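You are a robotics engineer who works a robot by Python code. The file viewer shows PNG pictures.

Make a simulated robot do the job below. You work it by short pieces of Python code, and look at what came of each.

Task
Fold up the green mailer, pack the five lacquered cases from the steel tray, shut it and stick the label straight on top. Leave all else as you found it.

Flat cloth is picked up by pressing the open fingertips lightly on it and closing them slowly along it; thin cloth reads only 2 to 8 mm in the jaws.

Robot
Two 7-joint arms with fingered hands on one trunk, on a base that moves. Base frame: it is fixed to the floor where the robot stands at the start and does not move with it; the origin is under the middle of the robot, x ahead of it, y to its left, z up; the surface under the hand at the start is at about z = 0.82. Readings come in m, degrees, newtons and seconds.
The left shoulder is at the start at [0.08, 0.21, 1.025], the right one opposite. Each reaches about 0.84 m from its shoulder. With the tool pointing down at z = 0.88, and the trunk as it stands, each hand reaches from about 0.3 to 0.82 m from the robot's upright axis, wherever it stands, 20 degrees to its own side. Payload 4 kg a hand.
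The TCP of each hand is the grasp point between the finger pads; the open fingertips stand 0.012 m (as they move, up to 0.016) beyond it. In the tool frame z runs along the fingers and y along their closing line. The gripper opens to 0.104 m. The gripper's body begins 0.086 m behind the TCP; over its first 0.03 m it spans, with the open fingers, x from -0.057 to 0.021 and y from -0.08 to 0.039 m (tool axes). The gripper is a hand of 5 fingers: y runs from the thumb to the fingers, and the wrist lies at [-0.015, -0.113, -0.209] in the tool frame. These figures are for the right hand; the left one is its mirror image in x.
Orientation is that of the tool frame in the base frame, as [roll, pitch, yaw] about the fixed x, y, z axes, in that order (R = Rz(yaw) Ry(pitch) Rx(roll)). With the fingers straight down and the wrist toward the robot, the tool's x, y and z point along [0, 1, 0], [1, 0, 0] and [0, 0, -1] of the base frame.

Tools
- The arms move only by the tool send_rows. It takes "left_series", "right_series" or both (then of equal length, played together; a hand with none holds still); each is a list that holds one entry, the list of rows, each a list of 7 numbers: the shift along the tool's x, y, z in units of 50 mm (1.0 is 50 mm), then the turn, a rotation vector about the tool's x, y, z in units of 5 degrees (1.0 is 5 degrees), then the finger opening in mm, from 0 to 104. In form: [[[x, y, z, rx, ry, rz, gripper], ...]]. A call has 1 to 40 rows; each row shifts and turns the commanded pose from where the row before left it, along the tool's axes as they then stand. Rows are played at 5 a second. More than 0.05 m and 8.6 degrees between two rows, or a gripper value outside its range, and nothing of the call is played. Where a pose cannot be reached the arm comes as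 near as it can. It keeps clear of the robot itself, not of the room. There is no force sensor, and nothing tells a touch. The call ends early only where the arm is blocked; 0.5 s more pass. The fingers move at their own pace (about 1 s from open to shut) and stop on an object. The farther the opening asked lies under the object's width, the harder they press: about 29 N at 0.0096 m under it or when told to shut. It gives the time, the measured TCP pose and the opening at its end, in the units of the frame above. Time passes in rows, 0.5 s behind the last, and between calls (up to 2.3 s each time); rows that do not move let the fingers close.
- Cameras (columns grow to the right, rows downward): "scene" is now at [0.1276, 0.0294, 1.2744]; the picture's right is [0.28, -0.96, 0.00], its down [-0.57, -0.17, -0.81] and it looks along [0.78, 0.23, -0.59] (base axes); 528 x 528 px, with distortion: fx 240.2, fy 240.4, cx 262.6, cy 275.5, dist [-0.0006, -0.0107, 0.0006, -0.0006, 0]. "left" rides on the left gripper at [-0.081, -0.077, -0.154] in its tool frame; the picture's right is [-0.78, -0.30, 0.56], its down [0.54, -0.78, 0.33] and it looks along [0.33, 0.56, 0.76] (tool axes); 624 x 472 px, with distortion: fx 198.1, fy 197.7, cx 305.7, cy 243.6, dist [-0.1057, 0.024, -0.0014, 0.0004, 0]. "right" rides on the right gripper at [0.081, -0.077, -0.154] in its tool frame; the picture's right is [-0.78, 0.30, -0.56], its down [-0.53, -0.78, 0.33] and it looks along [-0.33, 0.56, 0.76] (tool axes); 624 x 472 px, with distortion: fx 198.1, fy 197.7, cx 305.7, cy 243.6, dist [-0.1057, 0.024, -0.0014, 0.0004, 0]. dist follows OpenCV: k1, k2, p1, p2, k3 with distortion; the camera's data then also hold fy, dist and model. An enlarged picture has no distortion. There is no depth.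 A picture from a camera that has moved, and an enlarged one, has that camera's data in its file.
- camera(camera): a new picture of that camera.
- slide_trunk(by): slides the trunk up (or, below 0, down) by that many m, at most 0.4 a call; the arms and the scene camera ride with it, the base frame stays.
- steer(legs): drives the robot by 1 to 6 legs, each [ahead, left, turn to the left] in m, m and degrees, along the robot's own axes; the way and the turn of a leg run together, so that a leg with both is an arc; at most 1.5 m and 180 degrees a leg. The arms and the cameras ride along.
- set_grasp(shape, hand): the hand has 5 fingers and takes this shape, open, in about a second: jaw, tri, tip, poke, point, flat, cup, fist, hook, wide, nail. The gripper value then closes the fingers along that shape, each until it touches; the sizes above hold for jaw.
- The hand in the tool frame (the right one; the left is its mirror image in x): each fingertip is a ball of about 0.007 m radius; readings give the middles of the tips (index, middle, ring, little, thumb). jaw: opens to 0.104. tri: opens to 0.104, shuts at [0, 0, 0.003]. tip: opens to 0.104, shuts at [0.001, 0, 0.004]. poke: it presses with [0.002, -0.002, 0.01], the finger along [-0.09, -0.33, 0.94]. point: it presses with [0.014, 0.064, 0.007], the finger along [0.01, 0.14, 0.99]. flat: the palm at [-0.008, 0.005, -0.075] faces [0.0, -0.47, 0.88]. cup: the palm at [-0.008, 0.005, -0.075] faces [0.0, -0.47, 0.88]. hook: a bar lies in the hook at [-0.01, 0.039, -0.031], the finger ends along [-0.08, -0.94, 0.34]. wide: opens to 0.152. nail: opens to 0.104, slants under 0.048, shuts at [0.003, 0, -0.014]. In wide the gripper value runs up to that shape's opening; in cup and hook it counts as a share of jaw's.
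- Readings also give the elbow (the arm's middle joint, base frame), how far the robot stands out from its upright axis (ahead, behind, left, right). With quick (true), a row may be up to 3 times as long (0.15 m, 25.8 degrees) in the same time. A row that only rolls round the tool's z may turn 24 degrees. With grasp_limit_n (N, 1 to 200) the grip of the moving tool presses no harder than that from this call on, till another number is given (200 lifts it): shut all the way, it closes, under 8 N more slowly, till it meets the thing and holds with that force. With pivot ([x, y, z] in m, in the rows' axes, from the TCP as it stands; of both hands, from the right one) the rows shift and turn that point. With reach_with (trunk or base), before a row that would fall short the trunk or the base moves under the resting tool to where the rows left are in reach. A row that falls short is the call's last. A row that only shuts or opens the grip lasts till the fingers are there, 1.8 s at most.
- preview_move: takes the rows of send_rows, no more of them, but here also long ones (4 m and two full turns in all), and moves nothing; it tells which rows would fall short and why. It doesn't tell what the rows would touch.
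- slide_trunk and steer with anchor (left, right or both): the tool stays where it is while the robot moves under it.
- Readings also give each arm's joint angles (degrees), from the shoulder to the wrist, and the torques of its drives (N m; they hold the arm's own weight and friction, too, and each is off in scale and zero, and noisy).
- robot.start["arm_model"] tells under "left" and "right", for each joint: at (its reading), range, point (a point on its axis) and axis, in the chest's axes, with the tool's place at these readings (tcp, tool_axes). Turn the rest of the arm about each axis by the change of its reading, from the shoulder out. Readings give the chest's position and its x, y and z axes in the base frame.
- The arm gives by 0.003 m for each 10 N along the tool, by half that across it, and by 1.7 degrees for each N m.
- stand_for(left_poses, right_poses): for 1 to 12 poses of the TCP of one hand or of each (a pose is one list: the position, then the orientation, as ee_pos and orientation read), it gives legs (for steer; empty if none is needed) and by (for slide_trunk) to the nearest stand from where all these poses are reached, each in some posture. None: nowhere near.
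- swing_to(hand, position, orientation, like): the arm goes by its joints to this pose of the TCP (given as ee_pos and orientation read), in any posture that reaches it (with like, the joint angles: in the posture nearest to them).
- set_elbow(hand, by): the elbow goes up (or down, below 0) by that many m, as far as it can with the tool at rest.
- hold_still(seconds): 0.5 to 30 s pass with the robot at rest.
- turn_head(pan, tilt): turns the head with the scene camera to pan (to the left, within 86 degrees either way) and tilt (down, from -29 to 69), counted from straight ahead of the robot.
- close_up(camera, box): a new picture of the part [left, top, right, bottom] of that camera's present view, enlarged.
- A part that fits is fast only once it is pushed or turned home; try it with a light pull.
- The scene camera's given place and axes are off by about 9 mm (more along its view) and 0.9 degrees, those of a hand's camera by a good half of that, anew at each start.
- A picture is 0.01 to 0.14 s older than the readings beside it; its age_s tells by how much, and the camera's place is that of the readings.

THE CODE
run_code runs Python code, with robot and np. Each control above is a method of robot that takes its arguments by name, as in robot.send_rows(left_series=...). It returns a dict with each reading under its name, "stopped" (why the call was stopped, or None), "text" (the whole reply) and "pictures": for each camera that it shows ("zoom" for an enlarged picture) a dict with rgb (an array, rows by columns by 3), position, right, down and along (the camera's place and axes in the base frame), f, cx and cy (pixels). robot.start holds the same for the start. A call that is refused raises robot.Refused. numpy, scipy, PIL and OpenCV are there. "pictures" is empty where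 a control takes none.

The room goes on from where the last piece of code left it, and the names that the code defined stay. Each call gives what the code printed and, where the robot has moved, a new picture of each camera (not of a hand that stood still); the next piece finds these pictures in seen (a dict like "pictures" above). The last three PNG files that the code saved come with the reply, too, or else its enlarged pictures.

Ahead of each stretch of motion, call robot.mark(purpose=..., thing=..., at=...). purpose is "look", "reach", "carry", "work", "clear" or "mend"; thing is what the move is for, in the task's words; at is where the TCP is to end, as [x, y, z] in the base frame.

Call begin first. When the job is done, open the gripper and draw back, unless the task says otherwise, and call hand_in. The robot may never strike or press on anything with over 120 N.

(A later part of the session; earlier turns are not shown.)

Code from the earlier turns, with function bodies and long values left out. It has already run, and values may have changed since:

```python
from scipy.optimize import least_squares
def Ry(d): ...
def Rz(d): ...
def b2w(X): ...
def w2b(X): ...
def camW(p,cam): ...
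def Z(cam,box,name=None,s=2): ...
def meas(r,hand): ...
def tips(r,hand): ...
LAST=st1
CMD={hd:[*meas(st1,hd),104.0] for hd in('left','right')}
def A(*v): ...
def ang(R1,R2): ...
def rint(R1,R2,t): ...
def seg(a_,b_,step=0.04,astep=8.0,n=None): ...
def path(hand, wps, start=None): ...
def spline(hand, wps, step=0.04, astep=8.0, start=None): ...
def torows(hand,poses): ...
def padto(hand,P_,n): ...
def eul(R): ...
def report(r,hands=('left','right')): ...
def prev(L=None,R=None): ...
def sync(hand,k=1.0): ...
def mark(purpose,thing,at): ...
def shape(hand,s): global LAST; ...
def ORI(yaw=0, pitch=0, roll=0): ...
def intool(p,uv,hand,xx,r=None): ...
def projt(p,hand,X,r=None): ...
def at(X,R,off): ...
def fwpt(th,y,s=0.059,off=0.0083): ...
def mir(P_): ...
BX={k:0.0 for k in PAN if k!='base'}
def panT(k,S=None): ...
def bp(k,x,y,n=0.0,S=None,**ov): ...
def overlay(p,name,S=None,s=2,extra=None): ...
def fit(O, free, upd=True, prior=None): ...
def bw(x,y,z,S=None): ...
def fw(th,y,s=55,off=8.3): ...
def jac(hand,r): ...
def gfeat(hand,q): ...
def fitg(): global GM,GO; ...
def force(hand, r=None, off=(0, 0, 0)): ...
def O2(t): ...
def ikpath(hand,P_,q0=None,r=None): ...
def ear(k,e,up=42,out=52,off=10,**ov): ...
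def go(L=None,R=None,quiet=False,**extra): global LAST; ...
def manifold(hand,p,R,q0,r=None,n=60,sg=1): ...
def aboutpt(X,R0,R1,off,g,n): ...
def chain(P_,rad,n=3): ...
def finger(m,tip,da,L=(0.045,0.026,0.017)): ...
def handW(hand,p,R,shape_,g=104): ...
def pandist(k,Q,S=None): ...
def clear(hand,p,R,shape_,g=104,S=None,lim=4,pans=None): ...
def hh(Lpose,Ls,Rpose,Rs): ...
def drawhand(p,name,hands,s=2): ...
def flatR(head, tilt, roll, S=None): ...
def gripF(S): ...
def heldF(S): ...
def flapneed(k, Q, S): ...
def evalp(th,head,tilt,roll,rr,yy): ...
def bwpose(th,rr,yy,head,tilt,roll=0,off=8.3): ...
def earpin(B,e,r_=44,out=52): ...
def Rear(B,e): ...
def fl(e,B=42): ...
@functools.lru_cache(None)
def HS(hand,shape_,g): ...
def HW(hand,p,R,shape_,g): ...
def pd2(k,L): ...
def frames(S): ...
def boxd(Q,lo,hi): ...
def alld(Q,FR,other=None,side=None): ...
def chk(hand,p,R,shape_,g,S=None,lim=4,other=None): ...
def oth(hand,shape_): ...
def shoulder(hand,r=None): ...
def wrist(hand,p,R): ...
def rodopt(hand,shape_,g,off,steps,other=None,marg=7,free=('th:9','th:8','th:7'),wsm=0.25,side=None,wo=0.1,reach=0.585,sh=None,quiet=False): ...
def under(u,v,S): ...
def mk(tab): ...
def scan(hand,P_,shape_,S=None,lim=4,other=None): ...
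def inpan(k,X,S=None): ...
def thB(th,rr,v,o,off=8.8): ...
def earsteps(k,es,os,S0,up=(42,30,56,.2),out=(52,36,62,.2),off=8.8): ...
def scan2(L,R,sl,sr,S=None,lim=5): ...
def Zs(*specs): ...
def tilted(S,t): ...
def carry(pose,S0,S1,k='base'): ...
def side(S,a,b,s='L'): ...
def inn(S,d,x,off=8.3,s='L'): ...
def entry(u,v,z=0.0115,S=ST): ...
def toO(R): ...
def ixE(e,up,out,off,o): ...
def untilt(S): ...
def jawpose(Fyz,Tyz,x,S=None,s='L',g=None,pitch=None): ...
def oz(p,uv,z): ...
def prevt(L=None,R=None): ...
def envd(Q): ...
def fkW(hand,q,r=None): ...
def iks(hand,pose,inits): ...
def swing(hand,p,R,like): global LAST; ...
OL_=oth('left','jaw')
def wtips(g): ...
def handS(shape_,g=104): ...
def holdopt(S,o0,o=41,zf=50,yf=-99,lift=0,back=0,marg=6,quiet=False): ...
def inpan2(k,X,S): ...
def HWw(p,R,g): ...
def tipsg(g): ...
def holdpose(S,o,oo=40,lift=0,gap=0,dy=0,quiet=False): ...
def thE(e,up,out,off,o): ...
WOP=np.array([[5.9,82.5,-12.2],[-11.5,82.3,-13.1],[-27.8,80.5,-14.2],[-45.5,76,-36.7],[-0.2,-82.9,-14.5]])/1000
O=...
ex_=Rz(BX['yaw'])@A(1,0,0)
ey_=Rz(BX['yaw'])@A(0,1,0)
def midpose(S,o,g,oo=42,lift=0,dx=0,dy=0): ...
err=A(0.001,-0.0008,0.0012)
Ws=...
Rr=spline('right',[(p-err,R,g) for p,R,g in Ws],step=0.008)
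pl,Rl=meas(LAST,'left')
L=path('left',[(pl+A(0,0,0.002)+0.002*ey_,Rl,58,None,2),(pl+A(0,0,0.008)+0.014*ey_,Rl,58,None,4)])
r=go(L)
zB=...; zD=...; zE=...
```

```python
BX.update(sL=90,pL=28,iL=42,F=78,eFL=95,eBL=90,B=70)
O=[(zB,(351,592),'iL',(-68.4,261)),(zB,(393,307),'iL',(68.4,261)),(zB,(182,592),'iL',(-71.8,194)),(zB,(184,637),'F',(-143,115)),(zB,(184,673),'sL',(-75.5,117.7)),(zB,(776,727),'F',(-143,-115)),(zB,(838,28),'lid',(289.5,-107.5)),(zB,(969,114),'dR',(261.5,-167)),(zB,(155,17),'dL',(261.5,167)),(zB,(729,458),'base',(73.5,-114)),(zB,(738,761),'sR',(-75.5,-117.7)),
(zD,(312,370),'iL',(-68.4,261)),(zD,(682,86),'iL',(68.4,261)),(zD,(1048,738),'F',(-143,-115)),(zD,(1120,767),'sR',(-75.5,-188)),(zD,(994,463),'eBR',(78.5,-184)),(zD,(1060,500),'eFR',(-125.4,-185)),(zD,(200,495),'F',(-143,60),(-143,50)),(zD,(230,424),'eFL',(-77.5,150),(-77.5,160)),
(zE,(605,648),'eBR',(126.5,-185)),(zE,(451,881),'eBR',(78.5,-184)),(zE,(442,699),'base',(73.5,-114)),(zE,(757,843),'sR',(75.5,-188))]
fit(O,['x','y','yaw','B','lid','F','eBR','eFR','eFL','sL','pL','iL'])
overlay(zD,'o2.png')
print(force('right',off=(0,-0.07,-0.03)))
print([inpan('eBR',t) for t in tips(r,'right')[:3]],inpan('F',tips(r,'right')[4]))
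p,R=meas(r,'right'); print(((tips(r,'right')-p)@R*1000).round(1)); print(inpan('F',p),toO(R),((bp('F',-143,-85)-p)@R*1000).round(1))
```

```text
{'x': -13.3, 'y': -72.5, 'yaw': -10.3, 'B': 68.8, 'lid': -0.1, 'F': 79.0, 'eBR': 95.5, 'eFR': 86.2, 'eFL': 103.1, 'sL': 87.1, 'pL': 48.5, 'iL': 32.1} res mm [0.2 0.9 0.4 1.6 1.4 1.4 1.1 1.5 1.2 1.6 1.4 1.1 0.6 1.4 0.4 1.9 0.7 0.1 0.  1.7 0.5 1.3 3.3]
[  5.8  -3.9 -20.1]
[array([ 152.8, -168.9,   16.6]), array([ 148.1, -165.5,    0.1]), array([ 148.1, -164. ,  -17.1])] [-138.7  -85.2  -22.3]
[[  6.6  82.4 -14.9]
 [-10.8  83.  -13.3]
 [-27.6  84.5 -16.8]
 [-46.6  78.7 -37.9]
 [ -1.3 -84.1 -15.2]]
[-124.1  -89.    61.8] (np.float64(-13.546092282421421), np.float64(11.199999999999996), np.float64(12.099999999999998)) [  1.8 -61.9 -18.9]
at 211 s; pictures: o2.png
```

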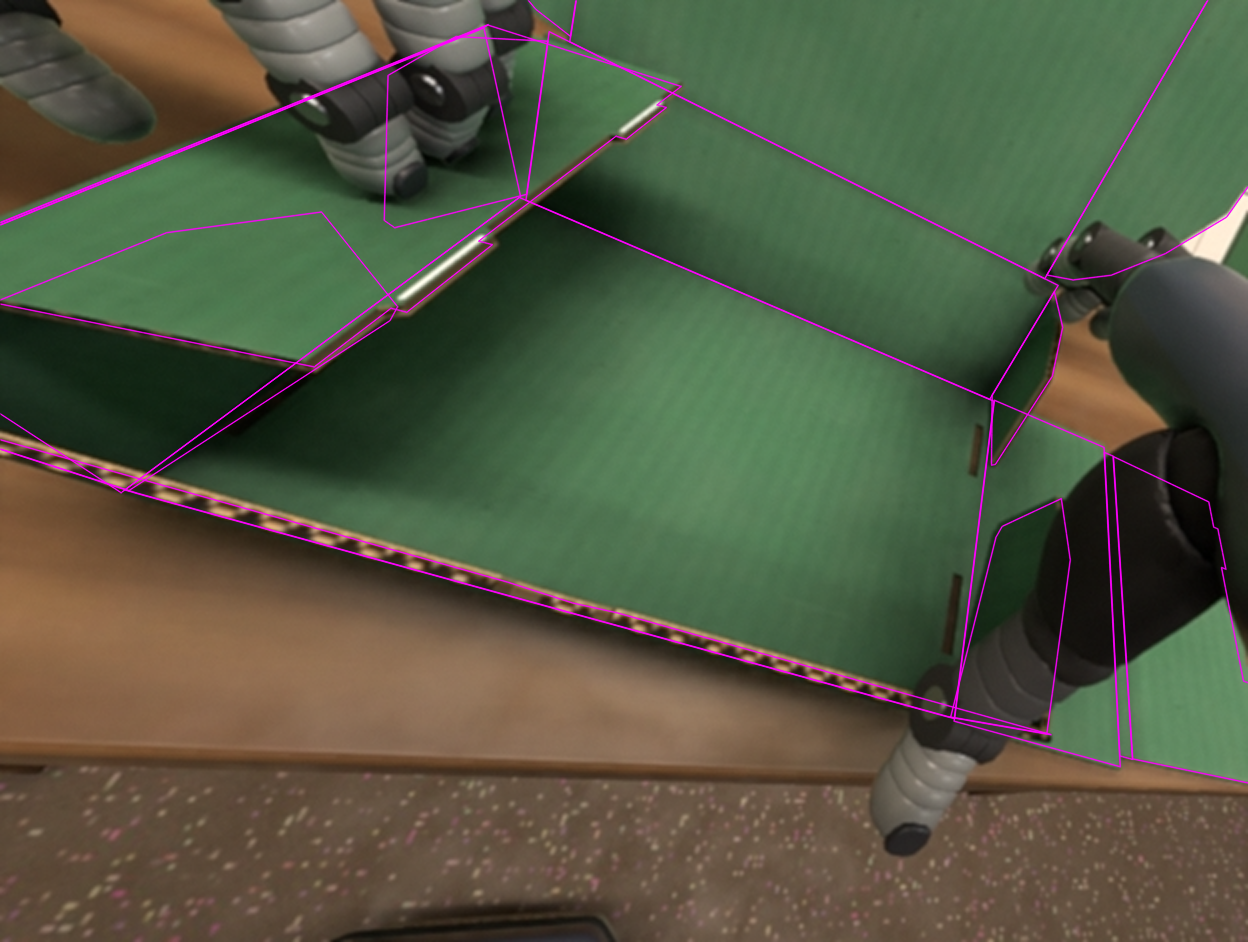

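```python
def both(F_,B_,oo=43.5,depth=4,yaw=-3.2,roll=12,fdepth=2):
    S=dict(BX,F=F_,B=B_); M=bp('eBR',74.7+64.5,-(115+oo),0,S=S)+0.0068*(panT('B',S)[0]@A(1,0,0))-A(0,0,fdepth/1000)
    def f(x):
        R=Rz(S['yaw'])@ORI(yaw,x[0],roll); p=at(M,R,wtips(x[1])[1]); k=(152-x[1])/44
        T=inpan2('F',p+R@A(0.002,-0.062+0.018*k,-0.019+0.004*k),S); return [T[0]+143,T[2]+0.5]
    s=least_squares(f,[11,130]); R=Rz(S['yaw'])@ORI(yaw,s.x[0],roll); p=at(M,R,wtips(s.x[1])[1])
    print(F_,B_,s.x.round(1),p.round(4)); return p-A(0.0005,-0.0,depth/1000),R,float(min(152,s.x[1]))
print(CMD['right'][0])
W4=[both(84,69.5),both(86,75),both(88,81),both(90,86),both(91,90.5)]
Rr=path('right',[(*W4[0][:2],152,None,3)])
mark('work','front and back walls of the green mailer',W4[-1][0])
r=go(None,Rr); print(force('right')); print([inpan('eBR',t) for t in tips(r,'right')[:3]])
Rr=path('right',[(*W4[1],None,3),(*W4[2],None,3)]); Rr+=[Rr[-1]]
r=go(None,Rr); print(force('right'),force('left'))
zB,zD,zE=Zs(('scene',[220,220,380,380],'zB.png'),('right',[0,120,400,420],'zD.png'),('right',[270,170,390,290],'zE.png'))
print([inpan('eBR',t,dict(BX,B=81)) for t in tips(r,'right')[:3]])
```

```text
[-0.0495 -0.1567  0.0526]
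84 69.5 [  8.6 150.8] [-0.0479 -0.1578  0.0602]
86 75 [ 10.4 138.9] [-0.0505 -0.1586  0.0625]
88 81 [ 11.6 126.2] [-0.0535 -0.1595  0.064 ]
90 86 [ 12.1 115.4] [-0.0557 -0.1602  0.0645]
91 90.5 [ 11.8 107.1] [-0.0582 -0.1607  0.0643]
right p [-0.0477 -0.1565  0.0599] err mm [0.7 1.3 3.7] rot [ 0.2  0.8 -0.4] gap 0.1509 q [ 31. -20. -27. 123.  -4. -59.  10.] tq [1.72, 1.55, 2.88, 3.19, -0.93, 0.54, -0.49]
[ 4.7 -3.8 -9.1]
[array([ 148.6, -160.6,   17.7]), array([ 143.7, -157.4,    1.2]), array([ 143.8, -155.9,  -16. ])]
right p [-0.0538 -0.1595  0.063 ] err mm [ 0.2 -0.   3. ] rot [ 0.3  0.4 -0.1] gap 0.1464 q [ 30. -24. -25. 124.  -4. -53.   8.] tq [1.25, 1.51, 2.19, 4.14, -0.59, 0.54, -0.31]
[ 3.5 -2.6 -6.6] [-1.2 -0.4 -2.4]
[array([ 157.2, -154.7,   15.3]), array([ 155. , -152.4,   -1.8]), array([ 148.9, -154.3,  -17.3])]
at 215 s; pictures: scene, right, zB.png, zD.png, zE.png
```

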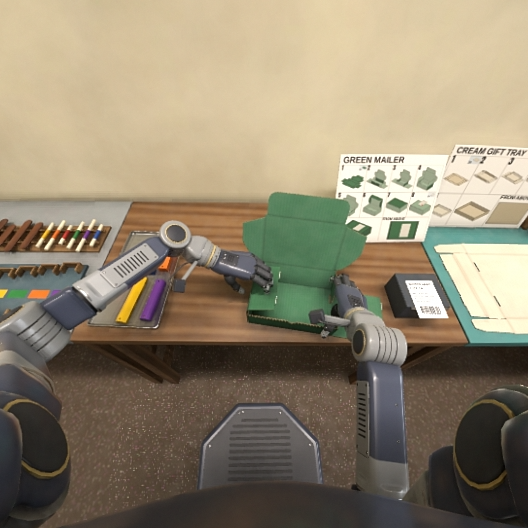

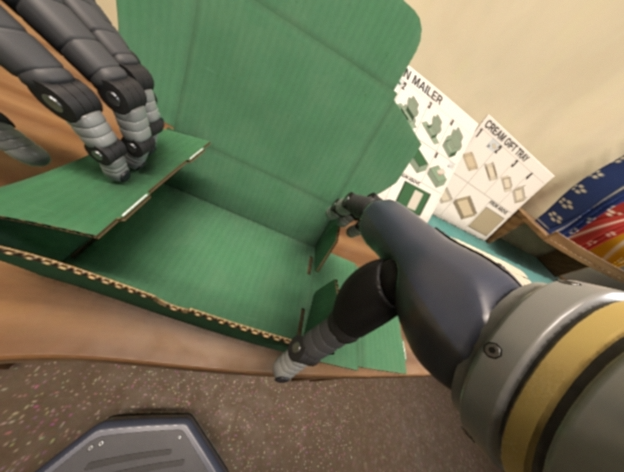

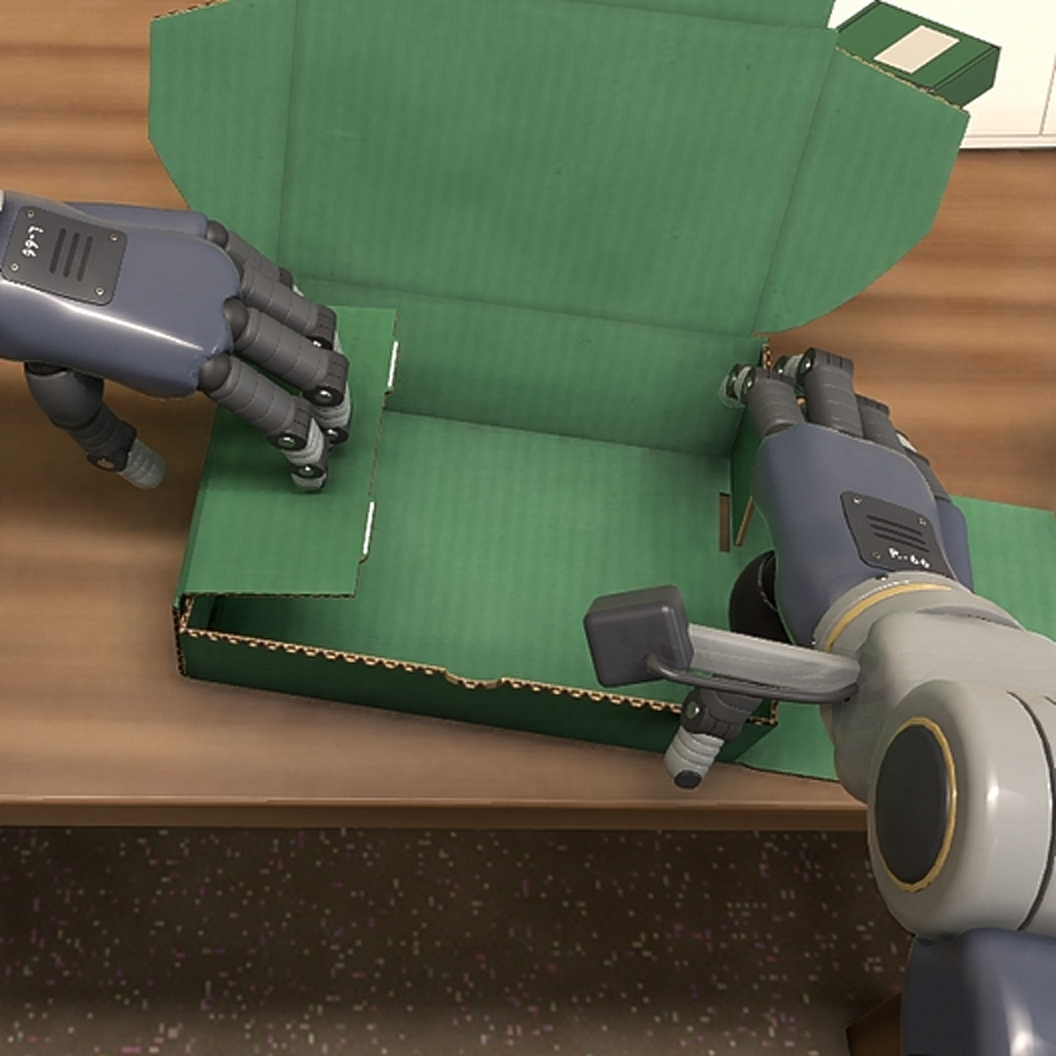

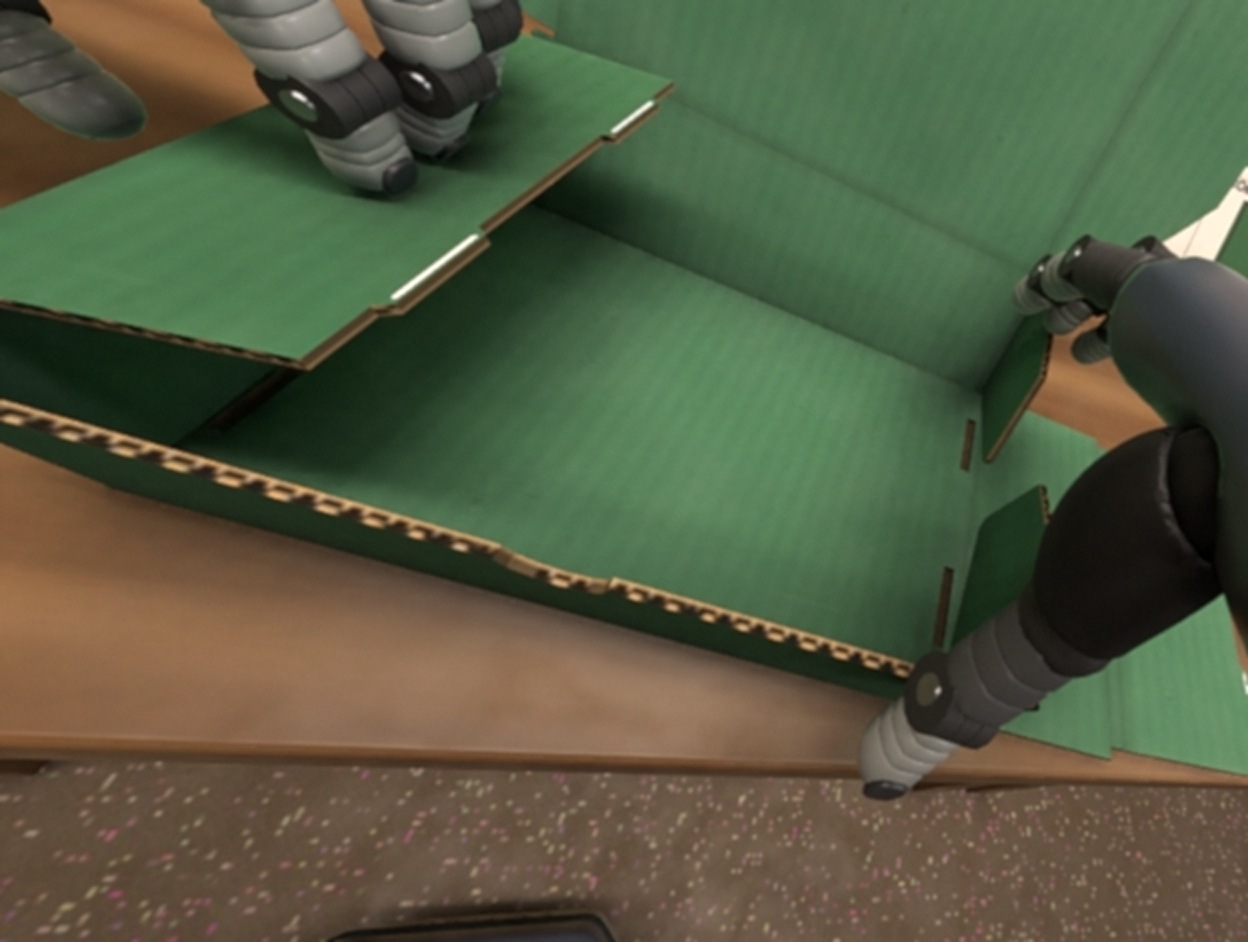

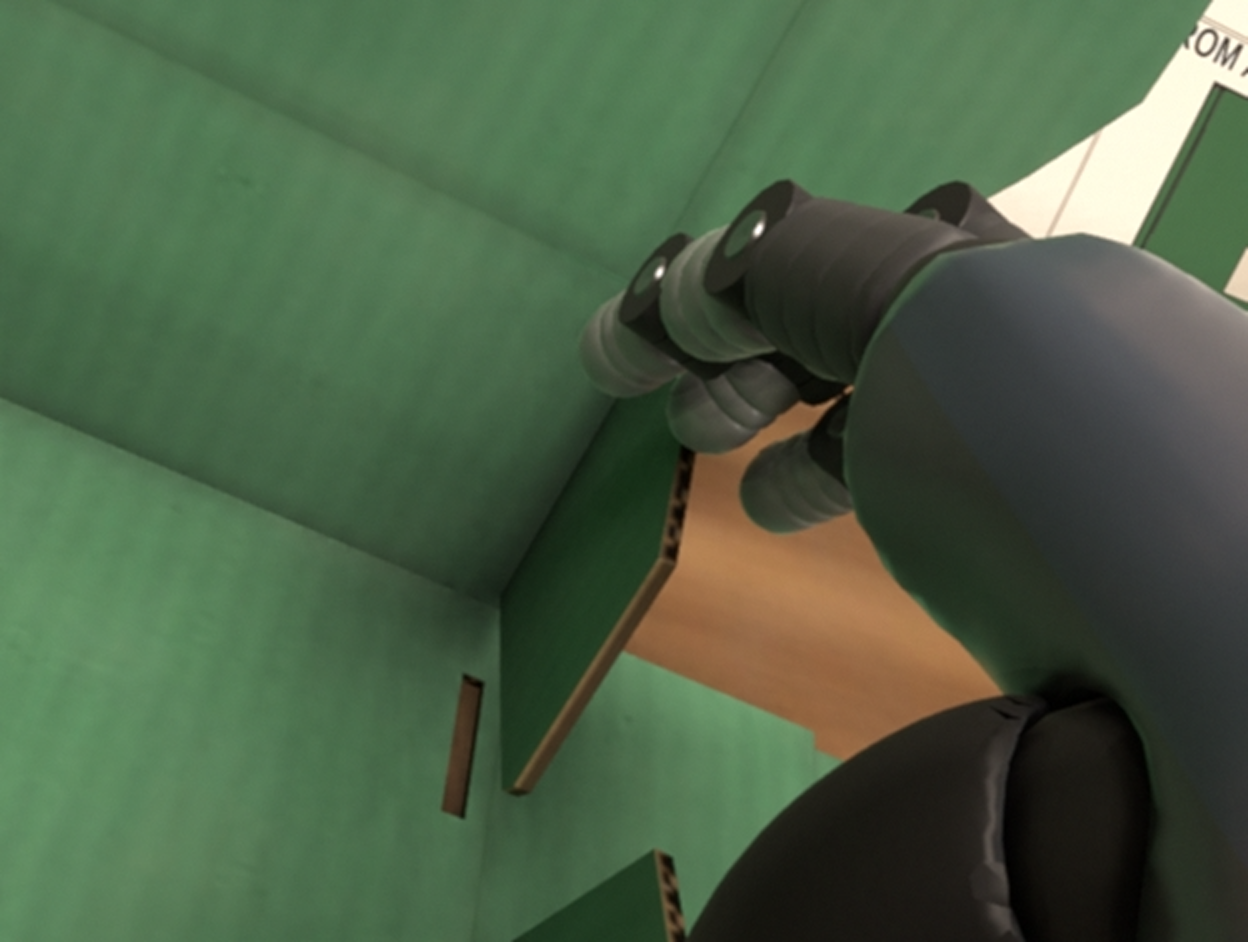

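```python
r2=robot.camera(camera='scene'); print(r2['text'][:3000]); print(r2.keys())
```

```text
taken
dict_keys(['stopped', 'text', 'taken', 'pictures'])
at 215 s; pictures: none, as the robot has not moved
```

```python
w=both(88,81,fdepth=9)
Rr=path('right',[(*w[:2],122,None,3)]); Rr+=[Rr[-1]]*3
r=go(None,Rr); print(force('right'),force('left'))
p,R=meas(r,'right'); print(((tips(r,'right')-p)@R*1000).round(1)); print([inpan('base',t) for t in tips(r,'right')])
zB,zE=Zs(('scene',[220,220,380,380],'zB.png'),('right',[270,170,390,290],'zE.png'))
```

```text
88 81 [  8.3 125.7] [-0.0542 -0.1602  0.061 ]
right p [-0.0526 -0.1602  0.0618] err mm [ 2.1 -0.   4.8] rot [-0.5 -1.2  0. ] gap 0.1373 q [ 30. -22. -24. 124.  -3. -56.   8.] tq [0.73, 0.64, 2.11, 2.81, -0.34, -0.11, -0.1]
[ 2.7 -0.7 -9. ] [ 0.   0.2 -1.7]
[[  6.7  73.4  -7.2]
 [-10.7  78.9  -9.7]
 [-27.3  71.8  -6.9]
 [-43.1  67.8 -27.6]
 [  0.8 -70.2  -5.2]]
[array([ 48.2, -94.3,  80.1]), array([  52.3, -112.3,   79.9]), array([  45. , -127.4,   72.6]), array([  36.6, -146.5,   88.7]), array([-92.9, -87.6,  53.5])]
at 216 s; pictures: scene, right, zB.png, zE.png
```

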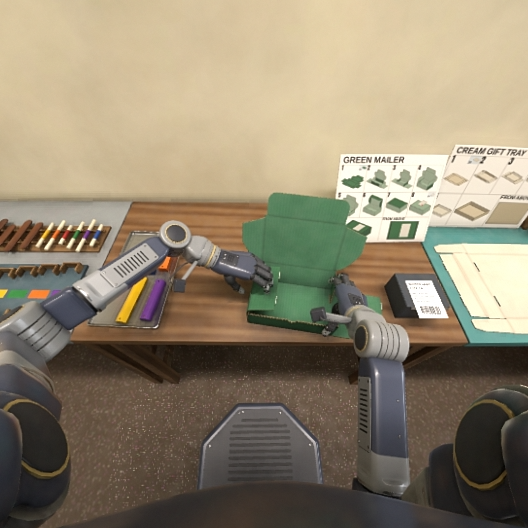

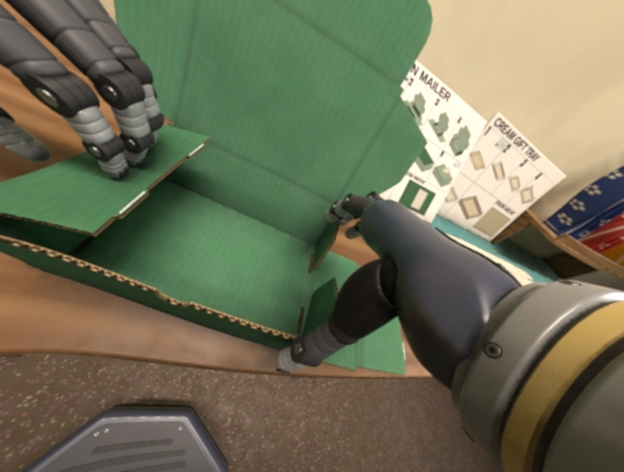

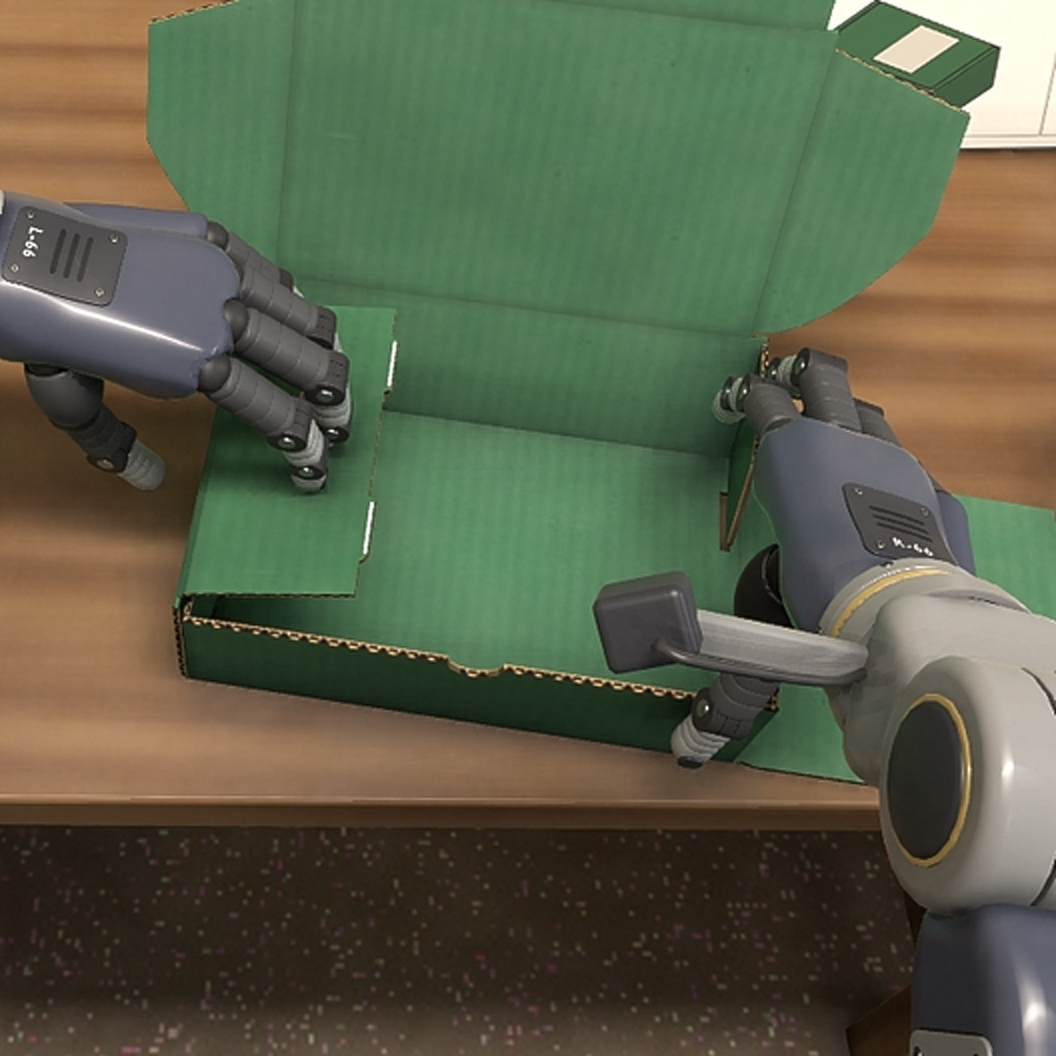

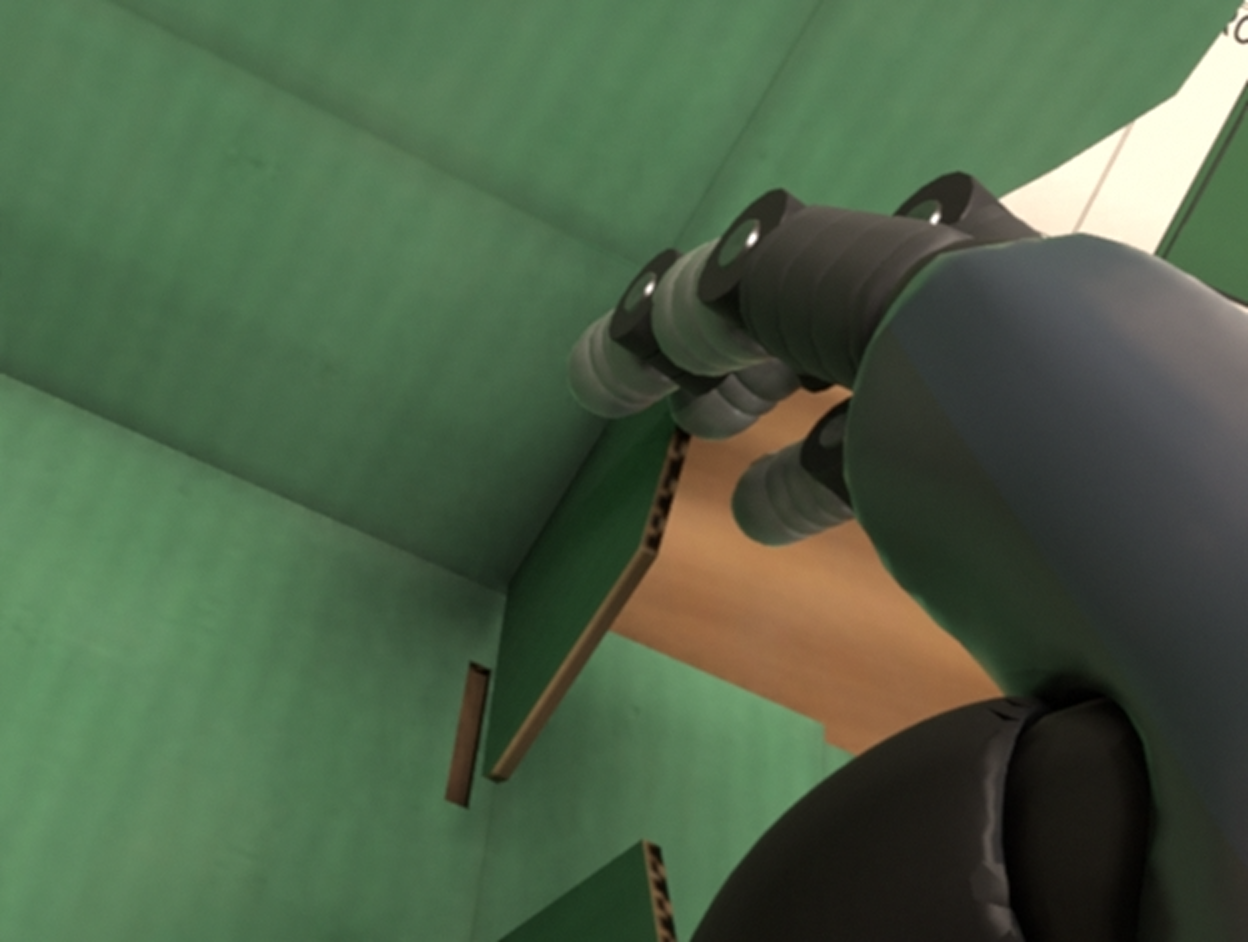

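```python
p0,R0,g0=CMD['right']
Rr=path('right',[(p0-0.012*ex_+A(0,0,-0.002),R0,112,None,5)]); Rr+=[Rr[-1]]*2
r=go(None,Rr); print(force('right'),force('left'))
p,R=meas(r,'right'); print(((tips(r,'right')-p)@R*1000).round(1)); print([inpan('base',t) for t in tips(r,'right')])
zB,zE=Zs(('scene',[220,220,380,380],'zB.png'),('right',[270,170,390,290],'zE.png'))
```

```text
right p [-0.0647 -0.1579  0.0577] err mm [1.9 0.2 2.7] rot [-0.4 -0.9  0.1] gap 0.1286 q [ 29. -25. -24. 125.  -3. -54.   7.] tq [0.78, 1.57, 1.25, 4.02, -0.22, 0.11, -0.06]
[ 2.2 -0.4 -6.2] [-0.9  0.1 -2.2]
[[  5.7  68.5  -3.5]
 [-10.3  73.1  -6.3]
 [-27.6  67.7  -4. ]
 [-41.9  64.3 -25. ]
 [ -0.3 -64.5  -2.3]]
[array([ 31.8, -94. ,  71.1]), array([  35.1, -110.6,   71.2]), array([  29.3, -126.6,   64.6]), array([  21.6, -144.3,   81.5]), array([-99.1, -88.6,  47.7])]
at 219 s; pictures: scene, right, zB.png, zE.png
```

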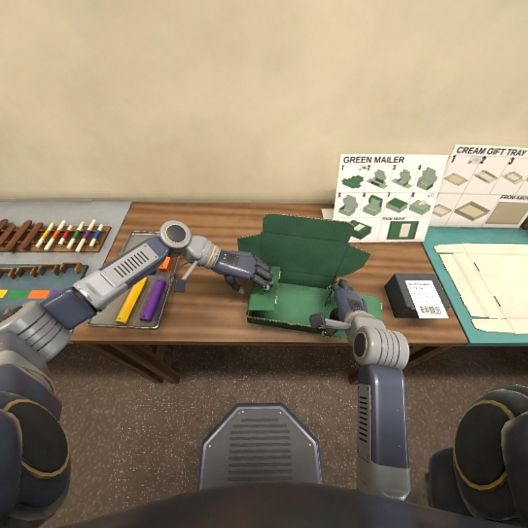

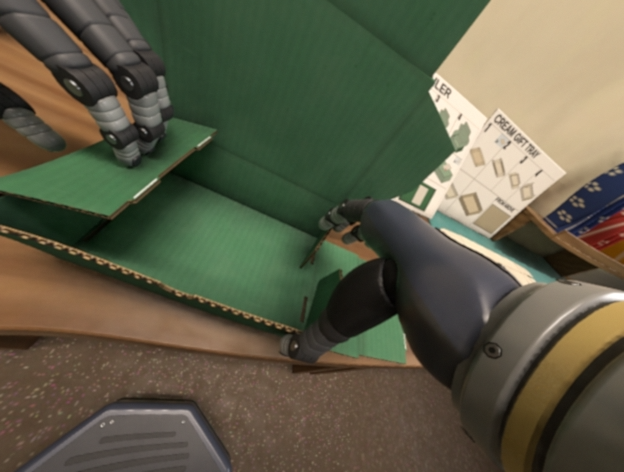

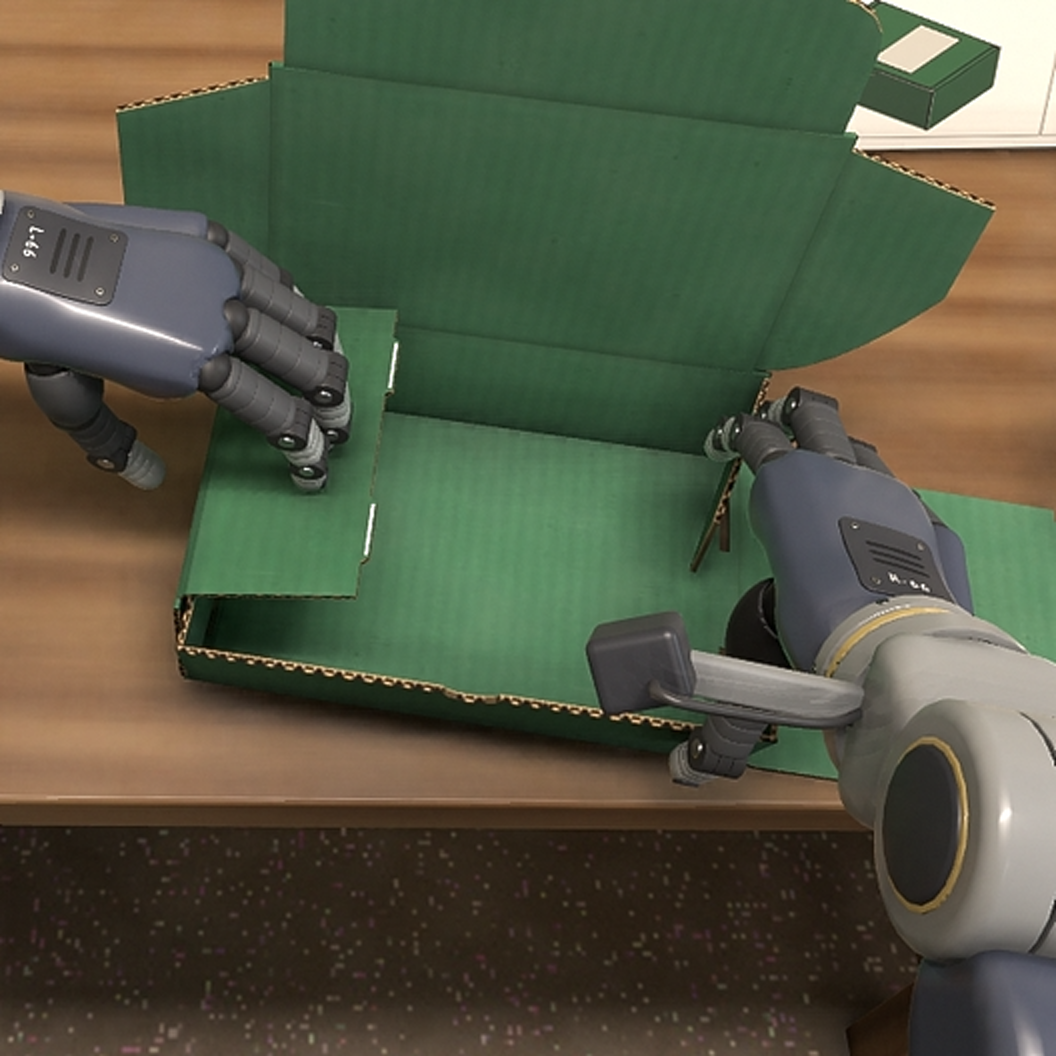

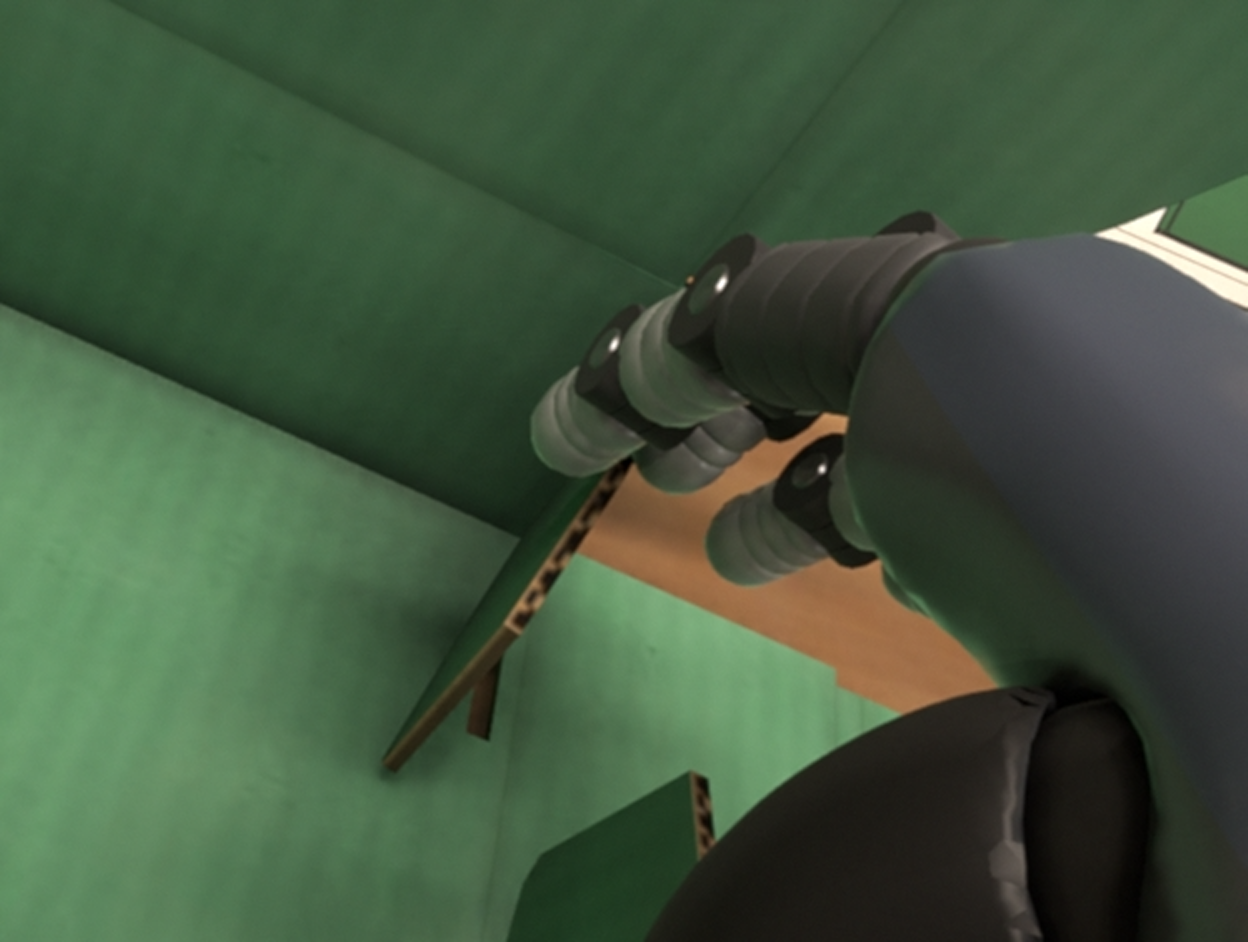

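```python
zB,zD,zE=Zs(('scene',[220,220,380,380],'zB.png'),('right',[0,120,400,420],'zD.png'),('right',[270,170,390,290],'zE.png'))
```

```text
at 219 s; pictures: zB.png, zD.png, zE.png
```

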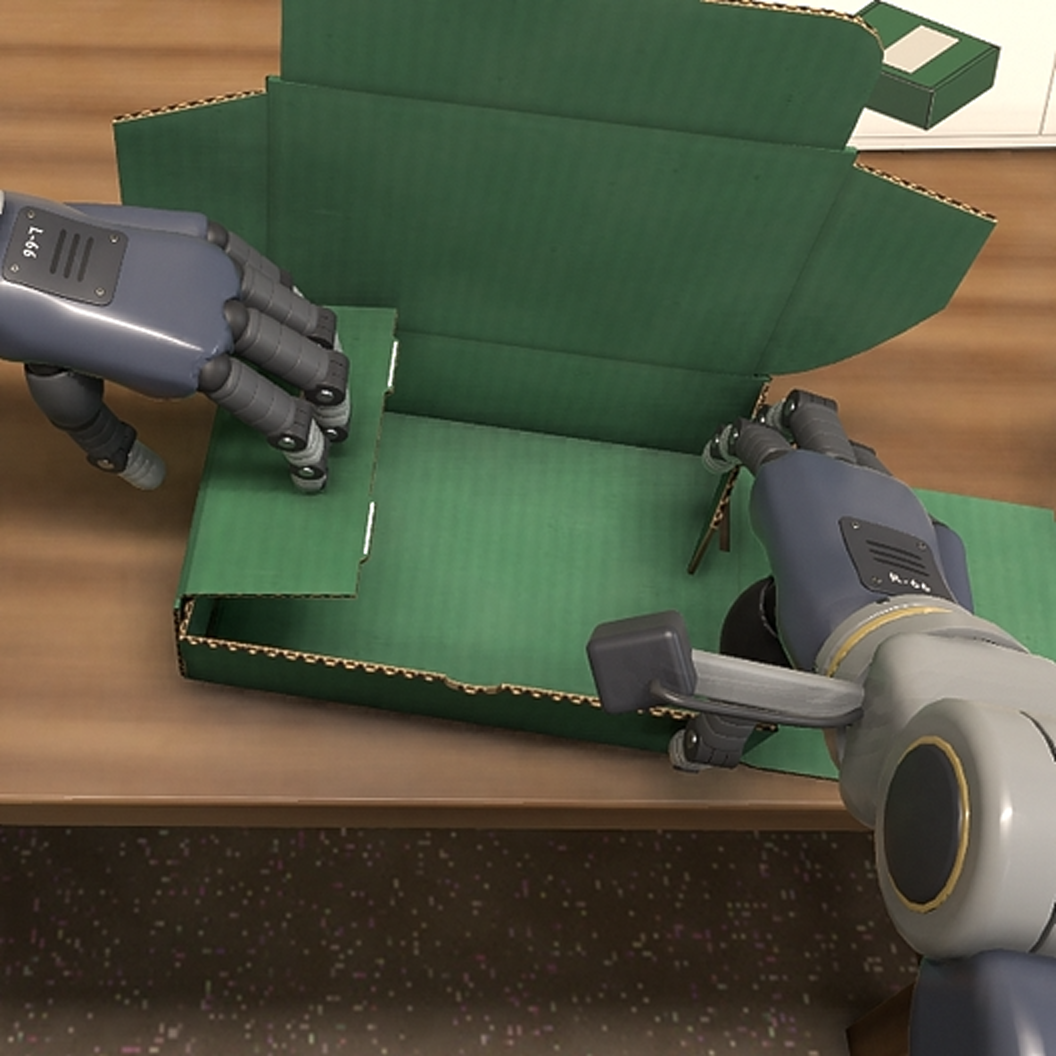

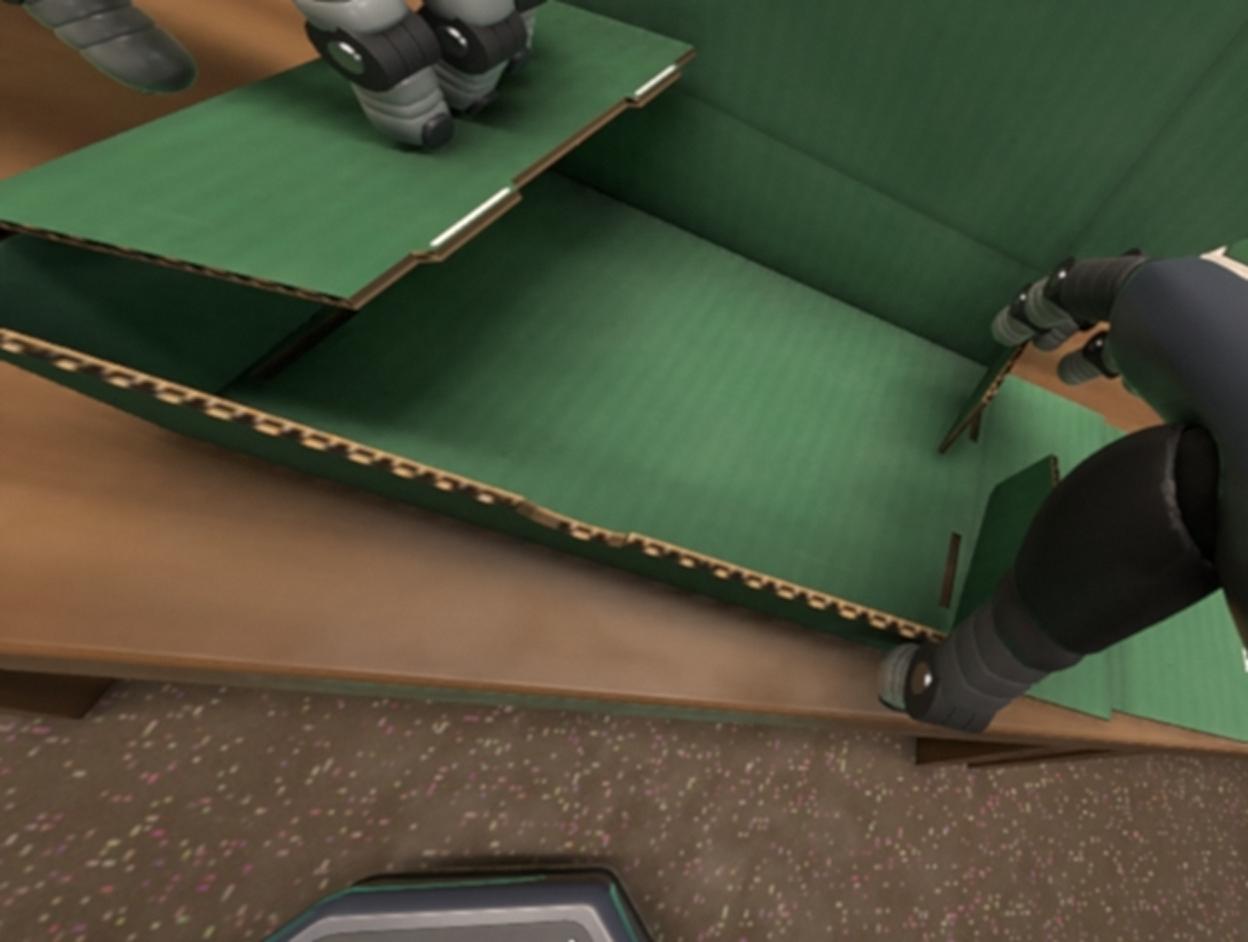

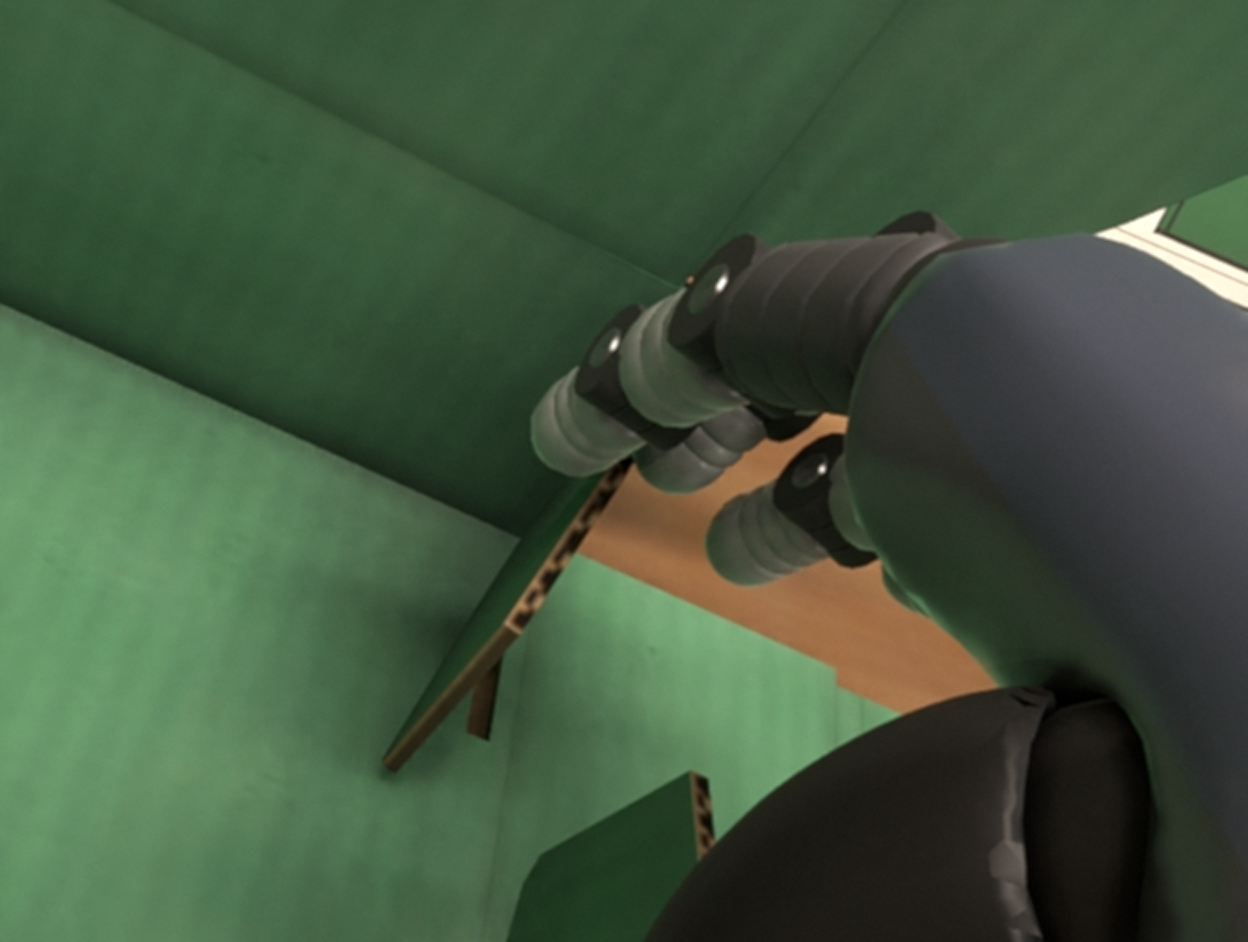

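```python
BX.update(B=88,F=79,eBR=102)
O=[(zB,(356,598),'iL',(-68.4,261)),(zB,(398,308),'iL',(68.4,261)),(zB,(184,638),'F',(-143,115)),(zB,(184,678),'sL',(-75.5,117.7)),(zB,(856,148),'lid',(289.5,-107.5)),(zB,(268,77),'lid',(289.5,107.5)),(zB,(998,221),'dR',(261.5,-167)),(zB,(113,123),'dL',(261.5,167)),(zB,(692,572),'eBR',(78.5,-184)),(zB,(768,377),'B',(144.5,-113)),
(zD,(349,305),'iL',(-68.4,261)),(zD,(696,52),'iL',(68.4,261)),(zD,(1112,718),'sR',(-75.5,-188)),(zD,(200,403),'F',(-143,60),(-143,50)),(zD,(260,362),'eFL',(-77.5,150),(-77.5,160)),
(zE,(514,630),'eBR',(126.5,-185)),(zE,(390,768),'eBR',(78.5,-184)),(zE,(521,540),'base',(73.5,-114)),(zE,(836,668),'sR',(75.5,-188)),(zE,(697,774),'eFR',(-125.4,-185))]
fit(O,['x','y','yaw','B','lid','F','eBR','eFR','eFL','sL','iL'])
print([inpan('eBR',t) for t in tips(r,'right')[:3]],inpan('F',tips(r,'right')[4]))
overlay(zE,'o2.png')
```

```text
{'x': -14.4, 'y': -72.8, 'yaw': -10.0, 'B': 90.7, 'lid': -1.1, 'F': 79.5, 'eBR': 106.1, 'eFR': 87.1, 'eFL': 99.0, 'sL': 88.5, 'iL': 30.8} res mm [0.4 2.5 2.2 1.6 1.5 0.4 0.9 1.2 2.6 1.1 2.3 1.5 0.5 0.9 0.  1.8 0.2 0.9 0.3 0.7]
[array([ 146.3, -160.8,    8.9]), array([ 146.4, -153.2,   -6.2]), array([ 139.9, -154.5,  -23.2])] [-125.9  -87.5  -14.8]
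at 219 s; pictures: o2.png
```

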